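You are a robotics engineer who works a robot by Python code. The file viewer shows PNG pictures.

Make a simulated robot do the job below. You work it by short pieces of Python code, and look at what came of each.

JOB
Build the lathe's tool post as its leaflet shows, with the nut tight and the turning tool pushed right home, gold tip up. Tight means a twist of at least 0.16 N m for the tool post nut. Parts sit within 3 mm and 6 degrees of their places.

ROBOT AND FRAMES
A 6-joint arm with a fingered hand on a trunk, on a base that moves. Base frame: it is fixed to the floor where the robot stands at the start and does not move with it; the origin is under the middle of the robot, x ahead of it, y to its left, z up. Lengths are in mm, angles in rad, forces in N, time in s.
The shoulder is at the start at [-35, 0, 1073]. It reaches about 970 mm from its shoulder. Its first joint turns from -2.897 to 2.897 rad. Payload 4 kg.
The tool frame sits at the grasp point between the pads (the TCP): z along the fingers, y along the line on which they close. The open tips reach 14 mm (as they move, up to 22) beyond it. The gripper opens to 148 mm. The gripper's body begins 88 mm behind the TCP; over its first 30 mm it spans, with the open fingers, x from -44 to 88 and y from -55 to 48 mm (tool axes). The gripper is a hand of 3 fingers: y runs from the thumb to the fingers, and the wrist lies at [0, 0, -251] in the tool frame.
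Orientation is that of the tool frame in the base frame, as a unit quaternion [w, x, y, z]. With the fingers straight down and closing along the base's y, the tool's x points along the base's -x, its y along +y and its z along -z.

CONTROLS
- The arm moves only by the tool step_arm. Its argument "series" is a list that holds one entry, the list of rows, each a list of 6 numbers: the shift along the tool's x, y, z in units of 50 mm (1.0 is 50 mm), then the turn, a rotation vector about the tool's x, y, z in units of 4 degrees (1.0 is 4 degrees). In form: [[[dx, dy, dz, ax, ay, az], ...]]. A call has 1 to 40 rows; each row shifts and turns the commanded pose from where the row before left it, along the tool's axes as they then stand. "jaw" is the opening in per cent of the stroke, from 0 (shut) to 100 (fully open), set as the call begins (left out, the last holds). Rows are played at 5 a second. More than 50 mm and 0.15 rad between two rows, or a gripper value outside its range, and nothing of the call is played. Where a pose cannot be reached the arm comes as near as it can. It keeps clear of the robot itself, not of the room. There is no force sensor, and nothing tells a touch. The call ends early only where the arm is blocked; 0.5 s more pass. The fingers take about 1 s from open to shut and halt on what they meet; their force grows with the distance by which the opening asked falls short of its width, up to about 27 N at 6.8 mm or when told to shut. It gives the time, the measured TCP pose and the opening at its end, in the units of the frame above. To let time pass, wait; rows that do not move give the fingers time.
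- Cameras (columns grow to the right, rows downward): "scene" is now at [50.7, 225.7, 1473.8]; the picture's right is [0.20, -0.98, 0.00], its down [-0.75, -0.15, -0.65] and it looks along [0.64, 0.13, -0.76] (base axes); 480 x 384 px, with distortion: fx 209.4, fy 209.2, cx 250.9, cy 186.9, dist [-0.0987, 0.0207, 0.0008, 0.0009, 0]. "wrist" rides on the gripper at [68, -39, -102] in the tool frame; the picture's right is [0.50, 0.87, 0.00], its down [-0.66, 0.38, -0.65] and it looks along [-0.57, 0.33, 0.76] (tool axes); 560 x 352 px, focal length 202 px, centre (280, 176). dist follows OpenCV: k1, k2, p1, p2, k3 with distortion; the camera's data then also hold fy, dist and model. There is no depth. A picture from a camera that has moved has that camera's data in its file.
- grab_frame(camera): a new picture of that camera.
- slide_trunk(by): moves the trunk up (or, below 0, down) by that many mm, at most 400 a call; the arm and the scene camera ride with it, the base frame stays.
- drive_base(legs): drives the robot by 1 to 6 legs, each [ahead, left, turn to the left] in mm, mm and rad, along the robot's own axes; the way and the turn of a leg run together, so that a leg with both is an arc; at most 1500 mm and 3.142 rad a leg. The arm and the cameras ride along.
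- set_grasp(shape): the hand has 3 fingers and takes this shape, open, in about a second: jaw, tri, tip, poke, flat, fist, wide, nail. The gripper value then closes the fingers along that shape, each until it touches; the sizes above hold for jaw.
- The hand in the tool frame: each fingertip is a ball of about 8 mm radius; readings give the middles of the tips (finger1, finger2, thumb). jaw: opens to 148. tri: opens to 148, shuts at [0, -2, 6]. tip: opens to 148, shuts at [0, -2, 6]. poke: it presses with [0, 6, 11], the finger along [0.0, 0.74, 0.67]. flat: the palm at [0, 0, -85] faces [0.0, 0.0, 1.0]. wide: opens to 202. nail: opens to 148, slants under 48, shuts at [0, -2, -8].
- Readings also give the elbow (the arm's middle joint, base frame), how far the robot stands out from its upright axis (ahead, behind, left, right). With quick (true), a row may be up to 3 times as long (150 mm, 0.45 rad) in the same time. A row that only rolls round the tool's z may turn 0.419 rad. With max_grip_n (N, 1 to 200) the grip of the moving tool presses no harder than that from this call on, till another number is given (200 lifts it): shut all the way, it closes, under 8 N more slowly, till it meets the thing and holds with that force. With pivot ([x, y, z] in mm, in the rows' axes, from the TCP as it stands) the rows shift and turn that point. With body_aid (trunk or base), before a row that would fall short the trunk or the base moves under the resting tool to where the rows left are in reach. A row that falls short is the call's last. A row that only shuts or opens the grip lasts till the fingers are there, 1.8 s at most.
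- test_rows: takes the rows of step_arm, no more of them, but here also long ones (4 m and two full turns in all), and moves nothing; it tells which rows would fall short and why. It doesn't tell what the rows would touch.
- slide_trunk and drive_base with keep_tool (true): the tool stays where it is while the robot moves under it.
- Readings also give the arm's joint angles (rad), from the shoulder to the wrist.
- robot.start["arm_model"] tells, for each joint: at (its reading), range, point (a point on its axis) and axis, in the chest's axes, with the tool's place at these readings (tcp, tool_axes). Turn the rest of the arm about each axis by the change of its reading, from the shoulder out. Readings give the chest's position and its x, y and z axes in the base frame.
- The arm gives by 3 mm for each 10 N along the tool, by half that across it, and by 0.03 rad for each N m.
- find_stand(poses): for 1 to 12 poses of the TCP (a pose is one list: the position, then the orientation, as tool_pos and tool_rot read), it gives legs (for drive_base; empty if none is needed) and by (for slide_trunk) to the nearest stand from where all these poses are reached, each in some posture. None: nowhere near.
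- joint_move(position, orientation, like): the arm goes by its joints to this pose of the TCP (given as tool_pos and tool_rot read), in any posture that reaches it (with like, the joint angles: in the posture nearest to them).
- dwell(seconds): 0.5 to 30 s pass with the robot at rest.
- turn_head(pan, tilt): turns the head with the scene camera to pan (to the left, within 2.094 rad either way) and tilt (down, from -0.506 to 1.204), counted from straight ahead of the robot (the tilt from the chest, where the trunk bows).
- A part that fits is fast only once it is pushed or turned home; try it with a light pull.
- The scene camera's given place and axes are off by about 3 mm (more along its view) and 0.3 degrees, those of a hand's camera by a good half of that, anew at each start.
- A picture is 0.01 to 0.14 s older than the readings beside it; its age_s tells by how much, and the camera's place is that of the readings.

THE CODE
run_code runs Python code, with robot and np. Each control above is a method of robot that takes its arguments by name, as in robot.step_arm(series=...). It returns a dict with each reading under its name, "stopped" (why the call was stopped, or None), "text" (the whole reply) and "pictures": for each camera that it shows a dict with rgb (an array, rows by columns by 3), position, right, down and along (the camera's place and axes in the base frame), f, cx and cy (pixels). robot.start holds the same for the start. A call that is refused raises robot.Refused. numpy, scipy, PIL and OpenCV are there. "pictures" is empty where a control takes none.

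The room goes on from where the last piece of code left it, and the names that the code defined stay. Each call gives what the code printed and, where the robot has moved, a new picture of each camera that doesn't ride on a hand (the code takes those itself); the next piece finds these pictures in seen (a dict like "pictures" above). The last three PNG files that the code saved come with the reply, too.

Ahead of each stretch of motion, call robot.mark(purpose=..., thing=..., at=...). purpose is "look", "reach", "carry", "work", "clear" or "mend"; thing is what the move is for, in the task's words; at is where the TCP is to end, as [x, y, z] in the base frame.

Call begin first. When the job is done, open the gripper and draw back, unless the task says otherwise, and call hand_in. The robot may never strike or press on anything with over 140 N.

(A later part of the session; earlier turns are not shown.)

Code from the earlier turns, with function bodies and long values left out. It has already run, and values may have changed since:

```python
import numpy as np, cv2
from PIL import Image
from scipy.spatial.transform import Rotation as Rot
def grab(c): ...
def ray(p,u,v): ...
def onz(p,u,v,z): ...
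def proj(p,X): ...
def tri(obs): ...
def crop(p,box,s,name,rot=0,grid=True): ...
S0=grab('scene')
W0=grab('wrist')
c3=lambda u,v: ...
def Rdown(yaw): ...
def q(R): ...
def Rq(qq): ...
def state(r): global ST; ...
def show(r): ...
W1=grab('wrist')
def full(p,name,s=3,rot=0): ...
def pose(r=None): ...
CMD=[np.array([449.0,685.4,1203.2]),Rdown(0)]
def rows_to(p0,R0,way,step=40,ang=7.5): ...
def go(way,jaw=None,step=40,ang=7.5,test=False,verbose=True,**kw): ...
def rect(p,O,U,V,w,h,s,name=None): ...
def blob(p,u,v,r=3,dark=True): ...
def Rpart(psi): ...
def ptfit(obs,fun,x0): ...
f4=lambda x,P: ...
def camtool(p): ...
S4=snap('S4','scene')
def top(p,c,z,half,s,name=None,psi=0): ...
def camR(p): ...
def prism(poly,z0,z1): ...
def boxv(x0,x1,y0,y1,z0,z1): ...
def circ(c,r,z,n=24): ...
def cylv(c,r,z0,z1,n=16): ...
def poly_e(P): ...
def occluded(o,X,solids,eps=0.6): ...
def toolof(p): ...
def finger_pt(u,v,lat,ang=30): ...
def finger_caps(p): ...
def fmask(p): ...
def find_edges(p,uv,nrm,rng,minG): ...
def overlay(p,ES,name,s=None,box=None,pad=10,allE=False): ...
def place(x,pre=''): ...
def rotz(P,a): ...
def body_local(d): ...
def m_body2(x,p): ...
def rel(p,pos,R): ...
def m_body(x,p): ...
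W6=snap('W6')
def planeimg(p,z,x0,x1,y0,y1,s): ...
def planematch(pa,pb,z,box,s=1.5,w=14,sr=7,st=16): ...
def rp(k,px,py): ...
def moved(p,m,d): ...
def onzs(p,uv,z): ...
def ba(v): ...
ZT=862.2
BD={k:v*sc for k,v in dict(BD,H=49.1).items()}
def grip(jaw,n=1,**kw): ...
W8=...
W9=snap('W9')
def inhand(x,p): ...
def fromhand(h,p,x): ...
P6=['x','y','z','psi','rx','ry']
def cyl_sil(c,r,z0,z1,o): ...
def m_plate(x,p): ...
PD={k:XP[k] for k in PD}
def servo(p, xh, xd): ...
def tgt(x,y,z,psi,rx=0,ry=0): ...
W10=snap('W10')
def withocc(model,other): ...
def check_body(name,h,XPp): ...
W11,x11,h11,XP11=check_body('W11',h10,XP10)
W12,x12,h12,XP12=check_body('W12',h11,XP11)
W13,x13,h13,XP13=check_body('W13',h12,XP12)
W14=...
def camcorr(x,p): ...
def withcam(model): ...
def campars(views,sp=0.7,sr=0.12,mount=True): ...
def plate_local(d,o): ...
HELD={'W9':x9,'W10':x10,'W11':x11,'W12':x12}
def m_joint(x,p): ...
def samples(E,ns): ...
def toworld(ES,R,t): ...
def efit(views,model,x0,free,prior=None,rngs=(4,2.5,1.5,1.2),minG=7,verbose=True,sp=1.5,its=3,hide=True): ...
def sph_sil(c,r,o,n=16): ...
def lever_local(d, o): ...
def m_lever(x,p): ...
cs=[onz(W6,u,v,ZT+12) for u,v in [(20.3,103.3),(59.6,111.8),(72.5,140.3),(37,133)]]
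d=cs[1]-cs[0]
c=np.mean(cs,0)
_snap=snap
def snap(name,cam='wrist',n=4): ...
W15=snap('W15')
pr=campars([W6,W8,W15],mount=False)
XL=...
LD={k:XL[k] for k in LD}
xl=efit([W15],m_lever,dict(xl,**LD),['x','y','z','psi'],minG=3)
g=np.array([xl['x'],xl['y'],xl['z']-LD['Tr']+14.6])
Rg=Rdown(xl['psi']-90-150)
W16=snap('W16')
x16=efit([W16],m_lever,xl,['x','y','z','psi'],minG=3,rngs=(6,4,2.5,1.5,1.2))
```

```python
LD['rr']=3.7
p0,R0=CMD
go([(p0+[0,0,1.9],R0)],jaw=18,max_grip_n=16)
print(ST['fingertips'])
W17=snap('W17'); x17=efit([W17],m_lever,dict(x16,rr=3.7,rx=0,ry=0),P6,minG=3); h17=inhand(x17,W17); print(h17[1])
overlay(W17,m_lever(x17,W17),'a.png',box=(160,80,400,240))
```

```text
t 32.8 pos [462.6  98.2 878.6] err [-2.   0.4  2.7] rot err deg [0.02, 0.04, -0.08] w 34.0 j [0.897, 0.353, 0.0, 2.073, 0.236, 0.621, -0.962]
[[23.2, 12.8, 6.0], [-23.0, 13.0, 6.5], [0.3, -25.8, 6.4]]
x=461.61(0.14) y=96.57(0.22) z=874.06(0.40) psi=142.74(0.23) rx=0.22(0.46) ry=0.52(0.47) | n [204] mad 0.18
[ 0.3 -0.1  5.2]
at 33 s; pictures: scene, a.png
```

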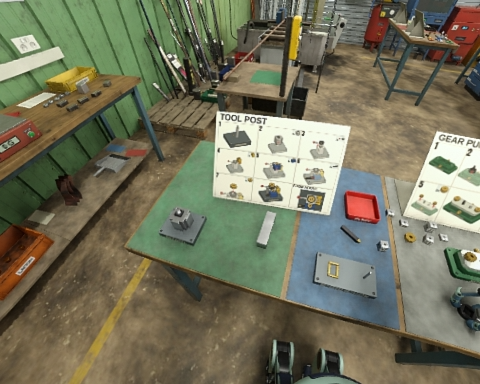

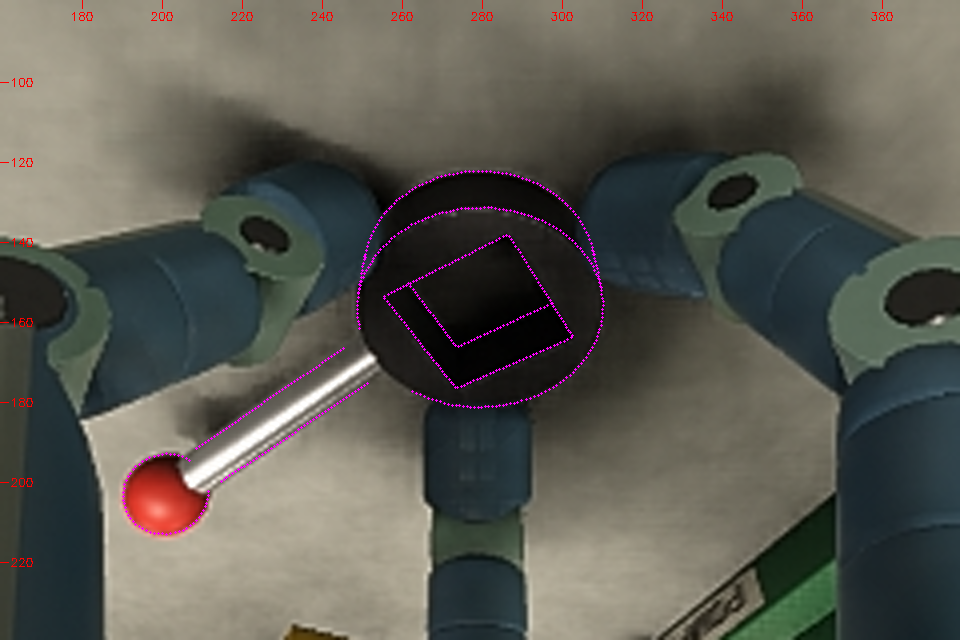

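```python
robot.mark(purpose='carry',thing='lever',at=[573.5,939,951])
p0,R0=CMD
go([(p0+[0,0,24],R0,8)])
print(ST['fingertips'])
W18=snap('W18'); x18=efit([W18],m_lever,fromhand(h17,W18,x17),P6,minG=3); h18=inhand(x18,W18); print(h18[1])
overlay(W18,m_lever(x18,W18),'a.png',box=(160,80,400,240))
```

```text
t 34.0 pos [462.7  97.7 900.8] err [-1.9 -0.1  0.9] rot err deg [0.11, 0.12, -0.08] w 35.2 j [0.904, 0.307, 0.0, 2.063, 0.222, 0.677, -0.948]
[[21.8, 12.8, 4.7], [-21.7, 12.7, 5.0], [-0.6, -23.7, 4.4]]
x=462.11(0.21) y=97.19(0.25) z=897.31(0.48) psi=141.83(0.29) rx=-0.03(0.48) ry=-0.34(0.36) | n [227] mad 0.19
[-0.1  0.6  4.6]
at 34 s; pictures: scene, a.png
```

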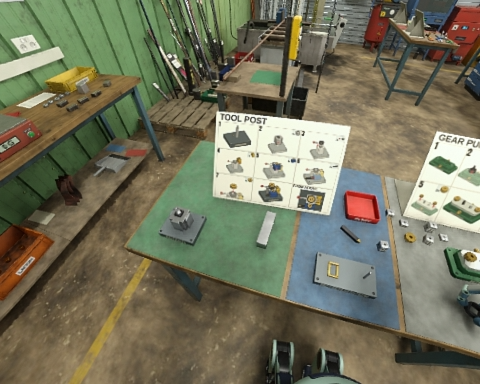

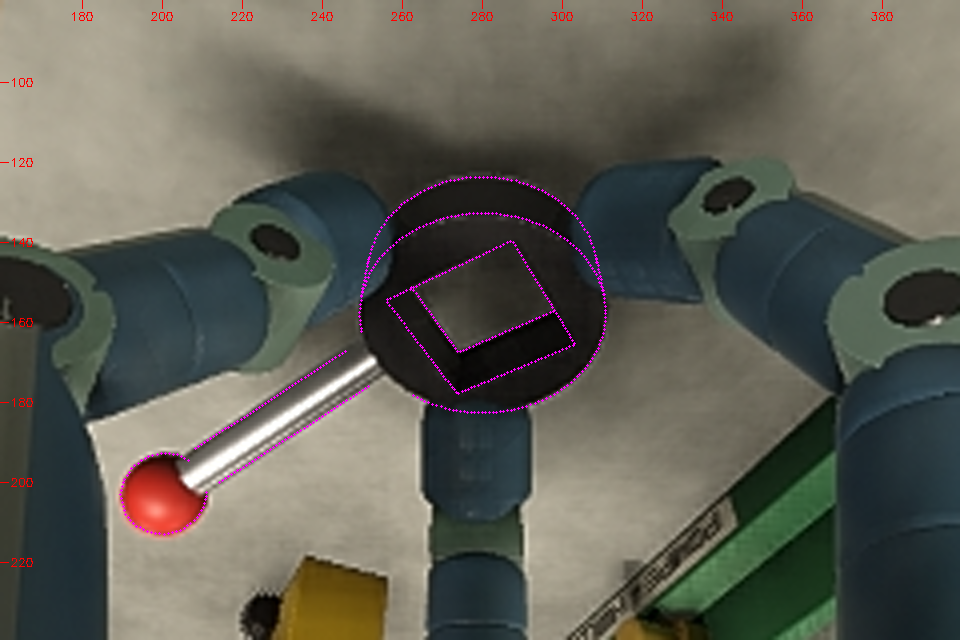

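```python
state(robot.dwell(seconds=2)); print(ST['fingertips'],ST['gripper_width'])
W19=snap('W19'); x19=efit([W19],m_lever,fromhand(h18,W19,x18),P6,minG=3); h19=inhand(x19,W19); print(h19[1])
a=[crop(p,(220,105,340,235),5,'a.png',grid=False) or np.array(Image.open('a.png')) for p in (W18,W19)]
Image.fromarray((255*(np.hstack(a)/255.)**0.6).astype(np.uint8)).save('a.png')
```

```text
[[21.8, 12.8, 4.7], [-22.0, 12.8, 5.2], [-0.6, -23.7, 4.4]] 35.2
x=462.36(0.22) y=97.35(0.27) z=897.08(0.51) psi=142.18(0.30) rx=-0.16(0.51) ry=-0.21(0.37) | n [222] mad 0.20
[-0.1  0.7  4.7]
at 36 s; pictures: scene, a.png
```

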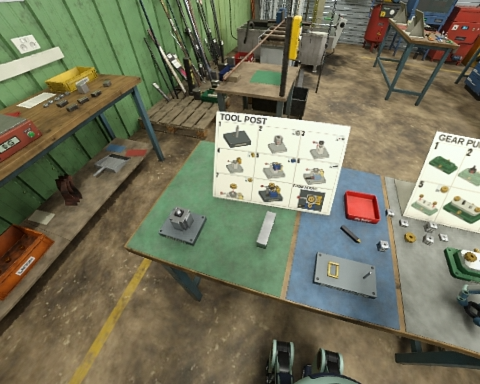

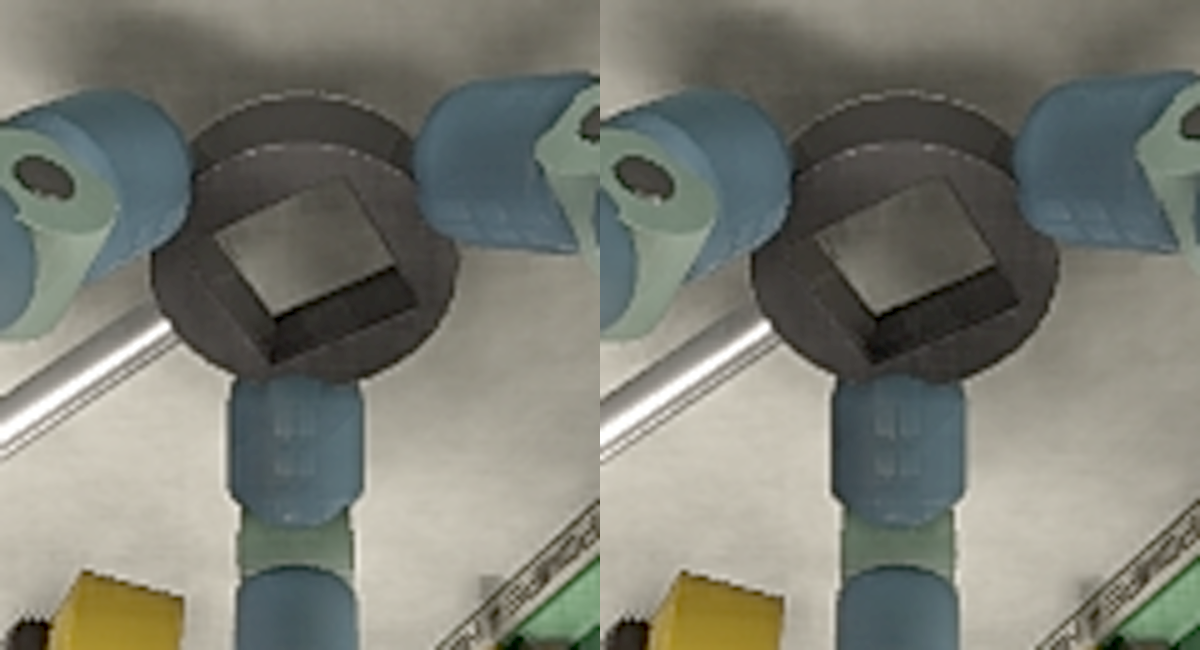

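```python
XBODY=dict(BD,x=573.5,y=939.0,z=934.3,psi=-4.1,rx=0,ry=0)
y0=-96.9; y1=y0+(355.9-142.6)
way=[([470,170,975],Rdown(y0+22),40),([515,500,992],Rdown(y0+105)),([565,880,992],Rdown(y1-10)),([574.6,938.8,984],Rdown(y1),25)]
go(way,test=True)
go(way)
W20=snap('W20'); x20=efit([W20],m_lever,fromhand(h19,W20,x19),P6,minG=3); h20=inhand(x20,W20); print(h20[1])
STUD=lambda x:([],[cylv((x['x'],x['y']),6.8,x['z'],x['z']+9),cylv((x['x'],x['y']),4.8,x['z'],x['z']+21)])
def occ2(model,*others): return lambda x,p:(lambda a:(a[0],a[1]+sum([o[1] for o in others],[])))(model(x,p))
xb20=efit([W20],occ2(m_body,m_lever(x20,W20),STUD(XBODY)),XBODY,['x','y','z','psi'],minG=4)
def both(*ES): return sum([list(e[0]) for e in ES],[]),sum([list(e[1]) for e in ES],[])
overlay(W20,both(m_lever(x20,W20),m_body(xb20,W20),STUD(xb20)),'a.png',box=(180,50,380,230)); full(W20,'b.png')
```

```text
32 every row is in reach
fingertips at the last pose, as now bent (base frame): [[572.0, 913.0, 979.0], [552.0, 953.0, 979.0], [595.0, 949.0, 979.0]]
t 42.8 pos [572.8 937.8 983.2] err [-1.8 -1.  -0.8] rot err deg [-0.22, -0.13, -0.25] w 34.9 j [-0.969, 0.724, 0.0, 1.044, -0.148, 1.281, -2.594]
x=570.41(0.25) y=937.48(0.14) z=979.99(0.43) psi=-5.26(0.22) rx=-0.25(0.36) ry=-0.37(0.35) | n [221] mad 0.09
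[0.2 1.  4.3]
x=575.85(0.16) y=938.40(0.10) z=935.81(0.50) psi=-3.93(0.22) | n [215] mad 0.10
at 43 s; pictures: scene, a.png, b.png
```

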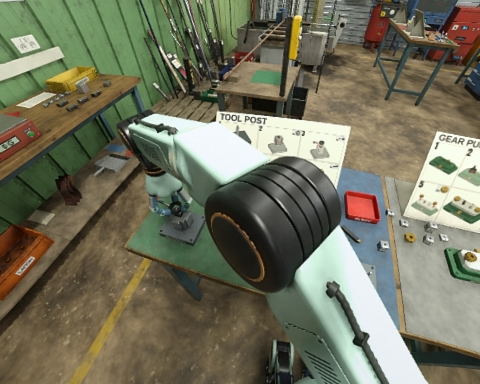

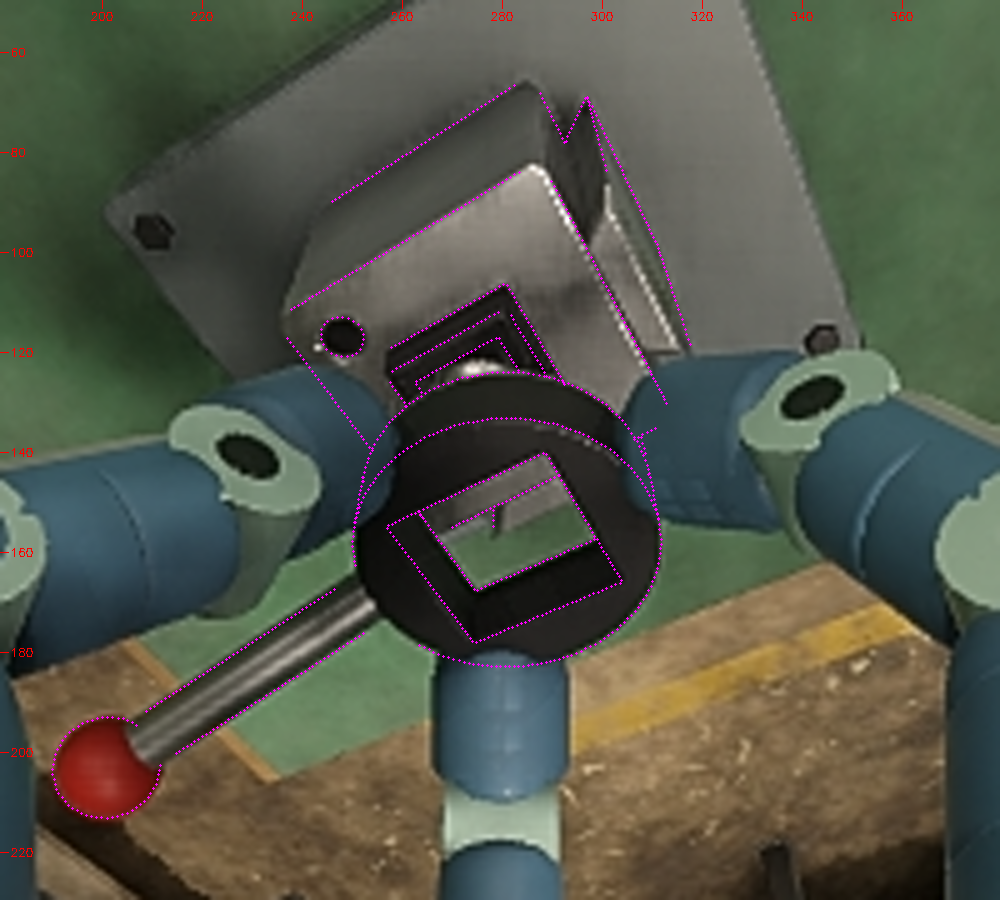

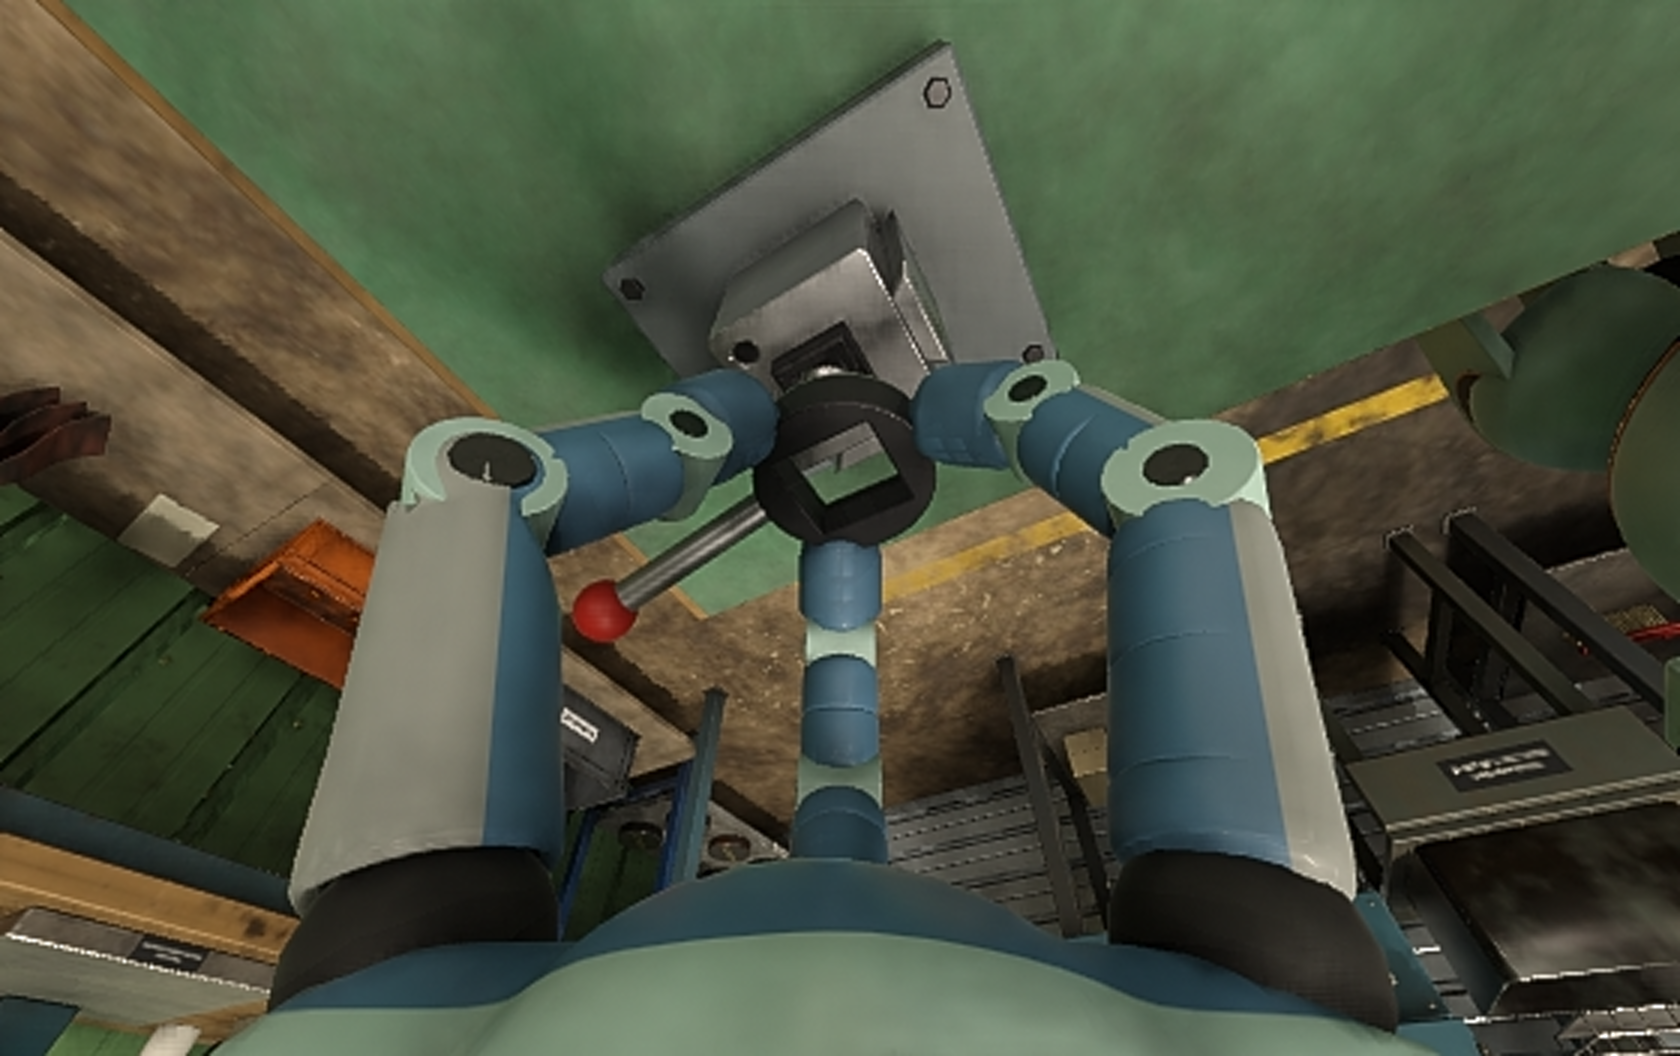

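```python
def plate_local(d,o):
    A,B,sy,T,ch=d['A'],d['B'],d['sy'],d['T'],d['ch']; y0,y1=-B-sy,B-sy
    S=[boxv(-A,A,y0,y1,-T,-ch),cylv((0,0),d['sr'],0,d['sh']),cylv((0,0),d['tr'],d['sh'],d['th'])]
    E=[]; ez=np.array([0,0,1.])
    for a,b,n in [([-A+3,y0],[A-3,y0],[0,-1]),([-A+3,y1],[A-3,y1],[0,1]),([A,y0+3],[A,y1-3],[1,0]),([-A,y0+3],[-A,y1-3],[-1,0])]:
        a=np.array(a+[0.]);b=np.array(b+[0.]);n=np.array(n+[0.])
        if not d.get('facing',{}).get(tuple(n),(o-a)@n>-15): E+=[(a-ez*ch,b-ez*ch)]
    for sx in(-1,1):
        for yy in (y0+d['si'],y1-d['si']): E+=poly_e(circ((sx*(A-d['si']),yy),d['scr'],d['scz'],8))
    E+=poly_e(circ((0,0),d['sr'],0,16))+cyl_sil((0,0),d['sr'],0,d['sh']-2,o)+poly_e(circ((0,0),d['tr']-0.3,d['th'],12))
    return E,S
_XP0=dict(x=573.5,y=939.2,z=883,psi=-4.6)
def m_plate(x,p):
    R,t=place(x); o=R.T@(np.array(p['position'])-t); R0,t0=place(_XP0); o0=R0.T@(np.array(p['position'])-t0)
    fc={(0,-1,0):-o0[1]-57>-15,(0,1,0):o0[1]-44>-15,(1,0,0):o0[0]-61>-15,(-1,0,0):-o0[0]-61>-15}
    return toworld(plate_local(dict(x,facing=fc),o),R,t)
EXTRA={'W20':m_lever(x20,W20)[1]}
def m_joint(x,p):
    E,S=m_plate(x,p)
    if p['name'] in HELD: S=S+m_body(HELD[p['name']],p)[1]
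    elif p['name']!='W1':
        b=m_body(dict(x,x=x['x']+x['bx'],y=x['y']+x['by'],z=x['z']+x['H']+x['gap'],psi=x['bpsi']),p); E=E+b[0];S=S+b[1]
    return E,S+EXTRA.get(p['name'],[])
vs=[W1,W9,W10,W11,W12,W13,W14,W20]; pr=campars(vs)
x0=dict(BD,**dict(PD,ch=0.5,A=61.0,B=50.8,si=7.3,T=20,th=72.5,tr=4.7),x=574,y=939.3,z=883,psi=-4.8,bx=0,by=0,gap=0.5,bpsi=-4.1,**{k:0 for k in pr})
x0.update(W20dx=-2,W20dy=0.7,W20dz=-1.5)
pr.update(bx=(0,0.4),by=(0,0.4),gap=(0,2),H=(50.2,0.4),scz=(1,1))
XJ=efit(vs,withcam(m_joint),x0,['x','y','z','psi','bpsi','A','B','sy','si','scr','sr','th','tr','a','b','D','w1','ph']+list(pr),prior=pr,rngs=(2.5,2.5,2,1.5,1.2,1.2),minG=4,sp=2)
for p in vs[1:]:
    d,R=camcorr(XJ,p); print(p['name'],'cam-cmd',toolof(p)[0]-p['cmd'][0],'d',d,'reading-cmd',p['tp']-p['cmd'][0],np.degrees(Rot.from_matrix(R).as_rotvec()).round(2).tolist())
overlay(W14,withcam(m_joint)(XJ,W14),'a.png');overlay(W20,withcam(m_joint)(XJ,W20),'b.png')
xr=efit([W20],withcam(m_lever),dict(x20,**{k:XJ[k] for k in campars([W20])}),['x','y','z','psi','rx','ry'],minG=3,rngs=(4,3,2,1.5,1.2))
print('ring-body',xr['x']-XJ['x']-XJ['bx'],xr['y']-XJ['y']-XJ['by'],xr['z']-XJ['z']-XJ['H']-XJ['gap'],xr['psi']-XJ['bpsi'])
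```

```text
x=574.47(0.48) y=939.26(0.42) z=884.99(1.62) psi=-4.93(0.11) bpsi=-4.02(0.18) A=60.47(0.31) B=49.68(0.28) sy=6.59(0.27) si=6.71(0.13) scr=3.97(0.04) sr=7.19(0.23) th=71.06(0.71) tr=4.48(0.17) a=23.70(0.12) b=10.77(0.08) D=7.10(0.15) w1=15.85(0.14) ph=15.89(0.12) mdx=-0.31(0.53) mdy=0.50(0.47) mdz=0.02(1.28) max=0.05(0.07) may=-0.03(0.07) maz=0.04(0.09) bx=0.18(0.27) by=-0.19(0.09) gap=-1.32(0.57) H=50.15(0.39) scz=0.18(0.36) | n [85, 115, 89, 80, 99, 282, 330, 220] mad 0.18
W9 cam-cmd [-1.5  0.3  1.8] d [ 1.2  0.2 -0.1] reading-cmd [-0.8  0.8  0.8] [-0.05, -0.07, -0.01]
W10 cam-cmd [-0.1  0.7 -0.8] d [ 0.5 -0.3  0.2] reading-cmd [-0.8  1.1  0.9] [-0.1, 0.02, -0.05]
W11 cam-cmd [-0.6 -0.2  0.9] d [ 0.4  0.3 -0.2] reading-cmd [-1.4  0.7  0.3] [-0.03, 0.04, -0.06]
W12 cam-cmd [-0.9  0.6  2. ] d [ 0.4  0.  -0.6] reading-cmd [-2.1  1.6  1.4] [-0.05, 0.05, -0.04]
W13 cam-cmd [-2.   0.6  4.5] d [0.9 0.6 0.5] reading-cmd [-1.6  2.2  4.6] [-0.09, -0.01, -0.01]
W14 cam-cmd [-0.7 -0.5 -0.9] d [-0.  -0.1  0.4] reading-cmd [-2.2 -0.1 -0.5] [-0.03, 0.1, -0.06]
W20 cam-cmd [-3.4 -0.7  0.3] d [-0.8 -0.  -0.4] reading-cmd [-1.8 -1.  -0.8] [0.06, -0.05, -0.1]
x=569.79(0.25) y=937.69(0.14) z=979.56(0.43) psi=-5.34(0.22) rx=-0.21(0.36) ry=-0.43(0.35) | n [221] mad 0.08
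ring-body -4.863698705254073 -1.3715499335120789 45.73110182422928 -1.3186870702164297
at 43 s; pictures: a.png, b.png
```

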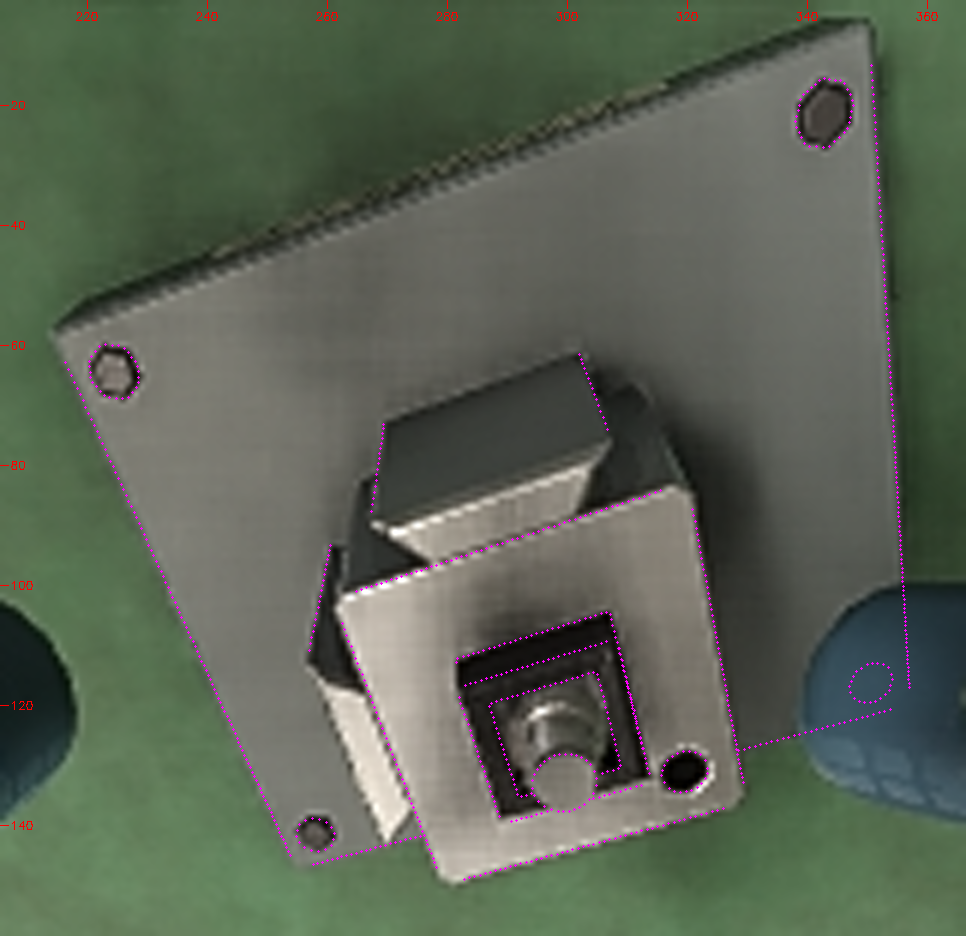

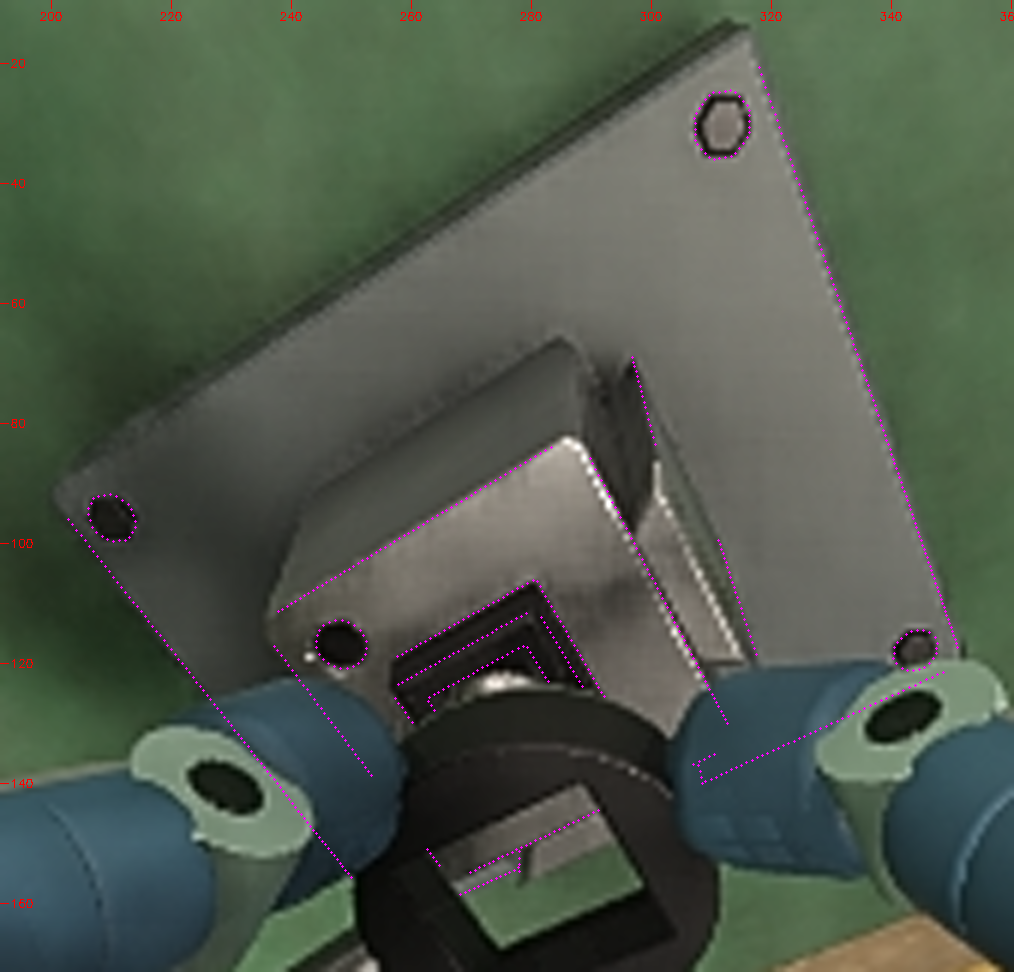

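```python
BD.update({k:XJ[k] for k in ['a','b','D','w1','ph']}); PD=dict(PD,**{k:XJ[k] for k in ['A','B','sy','si','scr','sr','th','tr','ch','scz','T']})
XBODY=dict(BD,x=XJ['x']+XJ['bx'],y=XJ['y']+XJ['by'],z=XJ['z']+XJ['H']+XJ['gap'],psi=XJ['bpsi'],rx=0,ry=0); print(XBODY)
p0,R0=CMD; R1=Rot.from_euler('z',1.3,degrees=True)*R0
go([(p0+[4.6,1.3,-8],R1,10),(p0+[4.6,1.3,-22],R1,7)])
def check_lever(name,h):
    p=snap(name); xl=efit([p],m_lever,fromhand(h,p,x20),P6,minG=3); hh=inhand(xl,p)
    xb=efit([p],occ2(m_body,m_lever(xl,p),STUD(XBODY)),XBODY,['x','y','z','psi'],minG=4,rngs=(5,3,2,1.5,1.2))
    print('inhand',hh[1],'d',[round(xl[k]-xb[k],2) for k in('x','y','z','psi')],'camerr',toolof(p)[0]-p['cmd'][0],p['tips'].tolist())
    q_=dict(p,rgb=(255*(p['rgb']/255.)**0.7).astype(np.uint8))
    overlay(q_,both(m_lever(xl,p),m_body(xb,p),STUD(xb)),'a.png',box=(210,70,350,210)); crop(q_,(210,70,350,210),7,'b.png')
    return p,xl,hh,xb
W21,x21,h21,xb21=check_lever('W21',h20)
```

```text
{'a': 23.695436014462583, 'H': 50.229299999999995, 'c': 1.5345, 'b': 10.774349510569966, 'bh': 9.064825176455226, 'bi': 7.322641733391899, 'D': 7.095183653501189, 'w1': 15.851973220943501, 'w0': 10.46461445561996, 'dz': 5.114999999999999, 'ph': 15.885683178909783, 'pr': 3.418292280210784, 'x': 574.6561501142894, 'y': 939.0611813877989, 'z': 933.8244523559607, 'psi': -4.022609791114146, 'rx': 0, 'ry': 0}
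t 43.9 pos [576.1 940.6 962.5] err [-3.1  0.5  0.5] rot err deg [-0.06, -0.1, -0.12] w 34.9 j [-0.96, 0.754, 0.0, 1.049, -0.15, 1.244, -2.621]
x=574.33(0.30) y=938.63(0.16) z=958.03(0.50) psi=-3.81(0.29) rx=0.53(0.44) ry=-0.44(0.46) | n [209] mad 0.20
x=574.95(0.22) y=938.54(0.11) z=933.10(0.55) psi=-3.82(0.28) | n [151] mad 0.15
inhand [-0.1  1.6  5. ] d [-0.62, 0.09, 24.92, 0.01] camerr [-3.5 -0.8  1. ] [[21.8, 12.8, 4.7], [-21.1, 12.8, 5.4], [-0.2, -22.9, 4.7]]
at 44 s; pictures: scene, a.png, b.png
```

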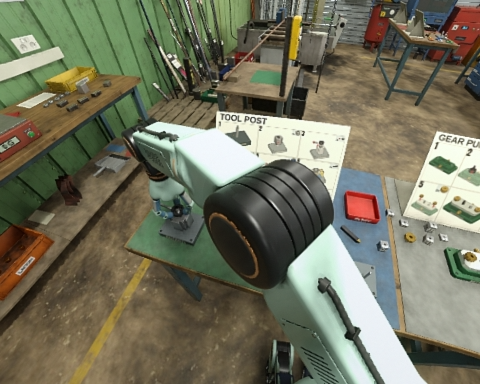

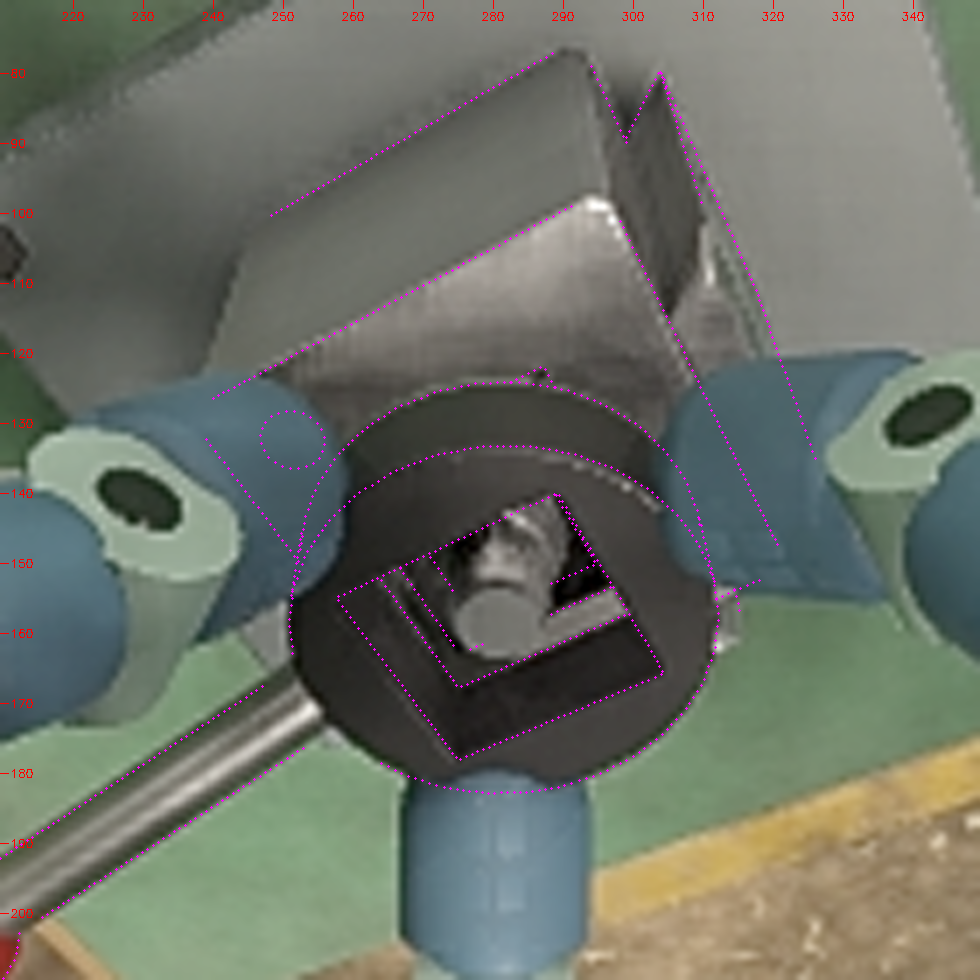

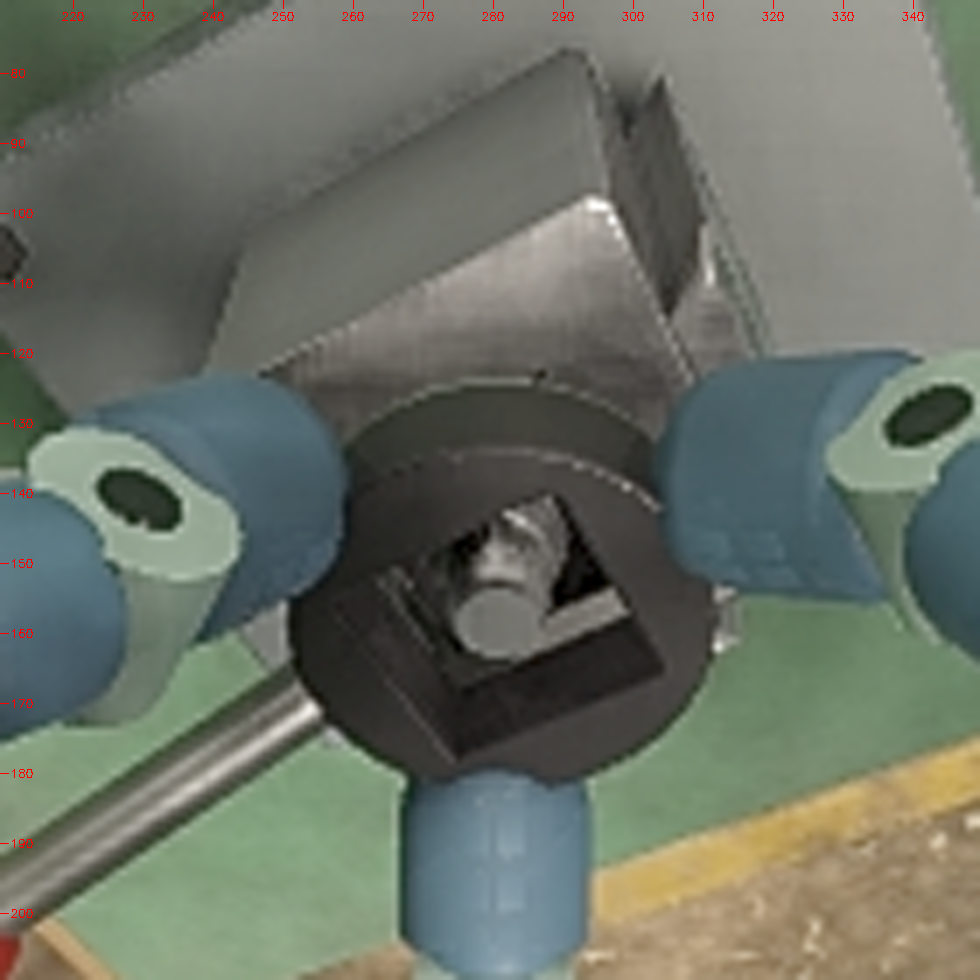

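```python
p0,R0=CMD
go([(p0+[0.2,0,-14.3],R0,3.6)])
W22,x22,h22,xb22=check_lever('W22',h21)
```

```text
t 45.0 pos [576.7 940.5 949.9] err [-2.7  0.4  2.2] rot err deg [0.1, -0.06, -0.12] w 34.9 j [-0.956, 0.766, 0.0, 1.065, -0.15, 1.216, -2.621]
x=574.22(0.25) y=938.64(0.15) z=944.79(0.42) psi=-3.86(0.27) rx=0.18(0.40) ry=-0.79(0.61) | n [207] mad 0.20
x=574.86(0.19) y=938.52(0.11) z=933.56(0.39) psi=-3.89(0.31) | n [161] mad 0.21
inhand [0.2 1.4 4.4] d [-0.64, 0.12, 11.23, 0.02] camerr [-4.1 -0.6  1.5] [[21.8, 12.8, 4.7], [-22.3, 13.2, 4.7], [-0.2, -22.9, 4.7]]
at 45 s; pictures: scene, a.png, b.png
```

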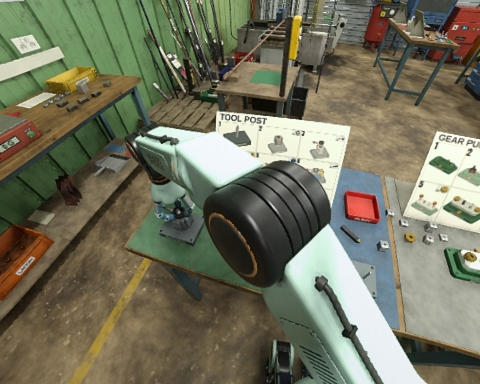

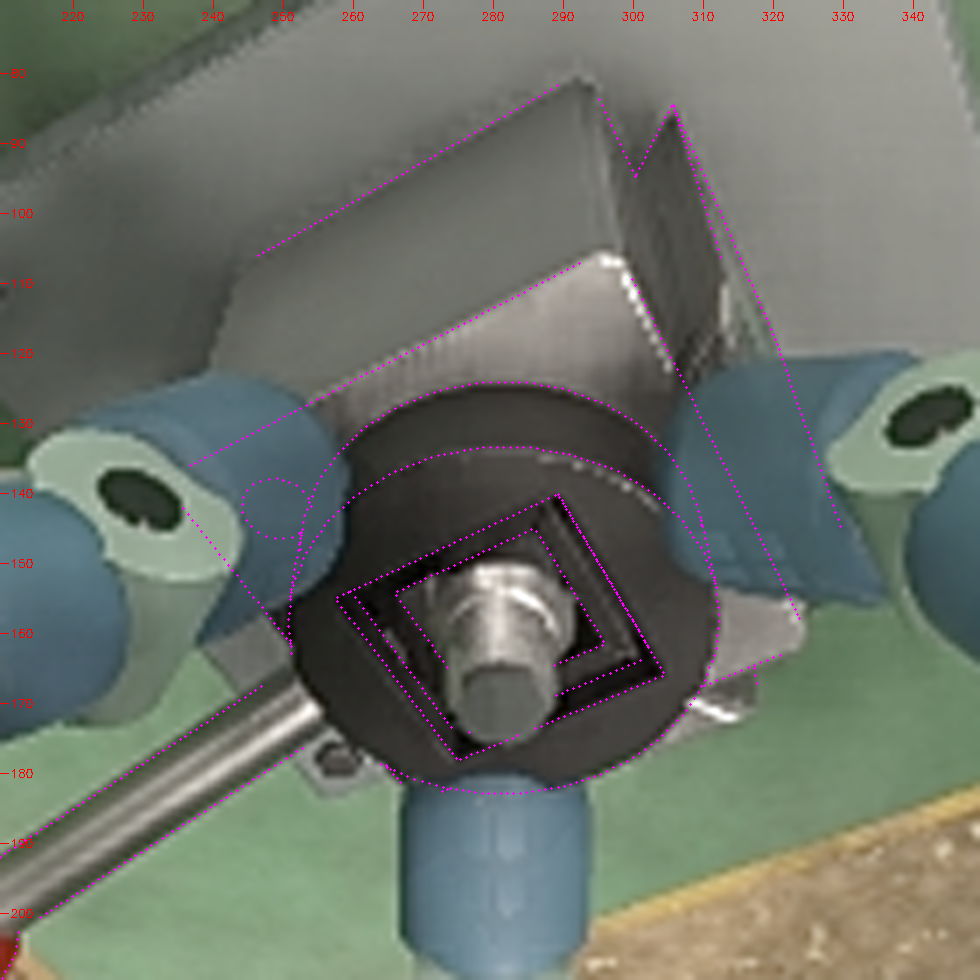

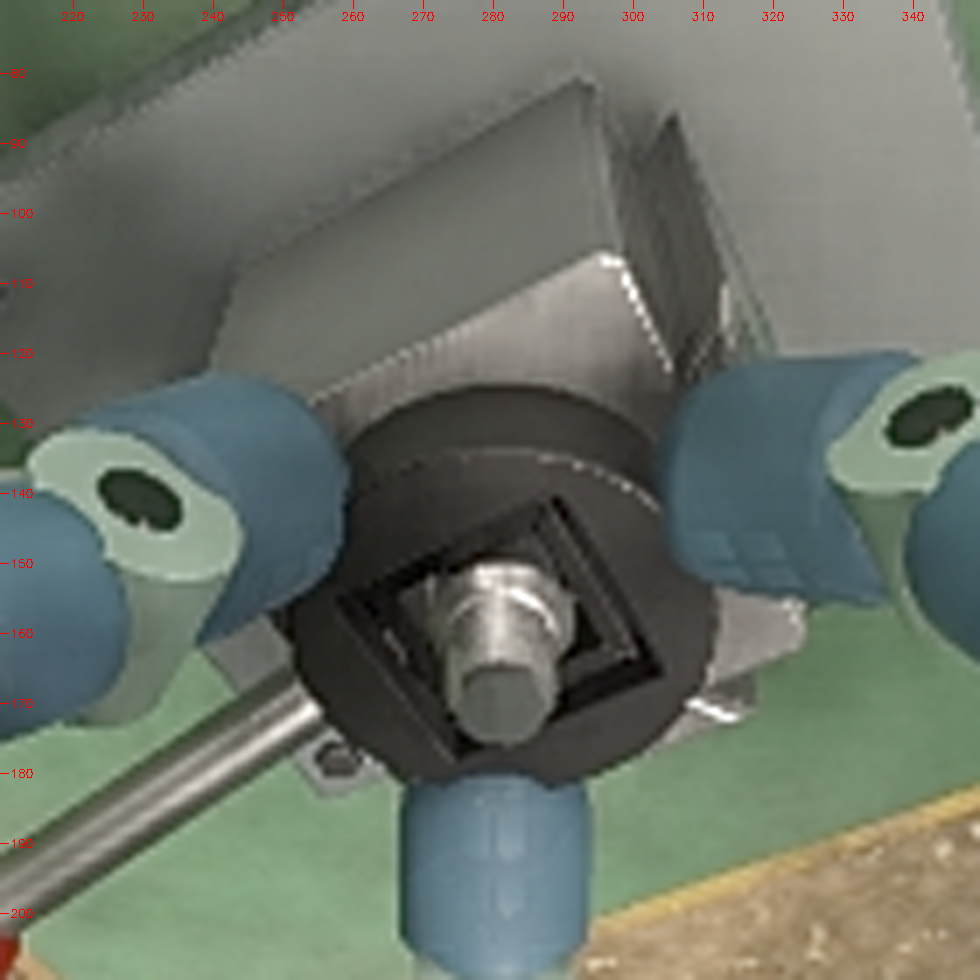

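```python
g_=lambda p,gm=0.75: dict(p,rgb=(255*(p['rgb']/255.)**gm).astype(np.uint8))
crop(g_(W15),(195,180,275,275),12,'a.png',rot=0)
crop(g_(W0),(0,30,115,110),11,'b.png')
crop(g_(W17),(185,215,275,290),13,'c.png')
```

```text
at 45 s; pictures: a.png, b.png, c.png
```

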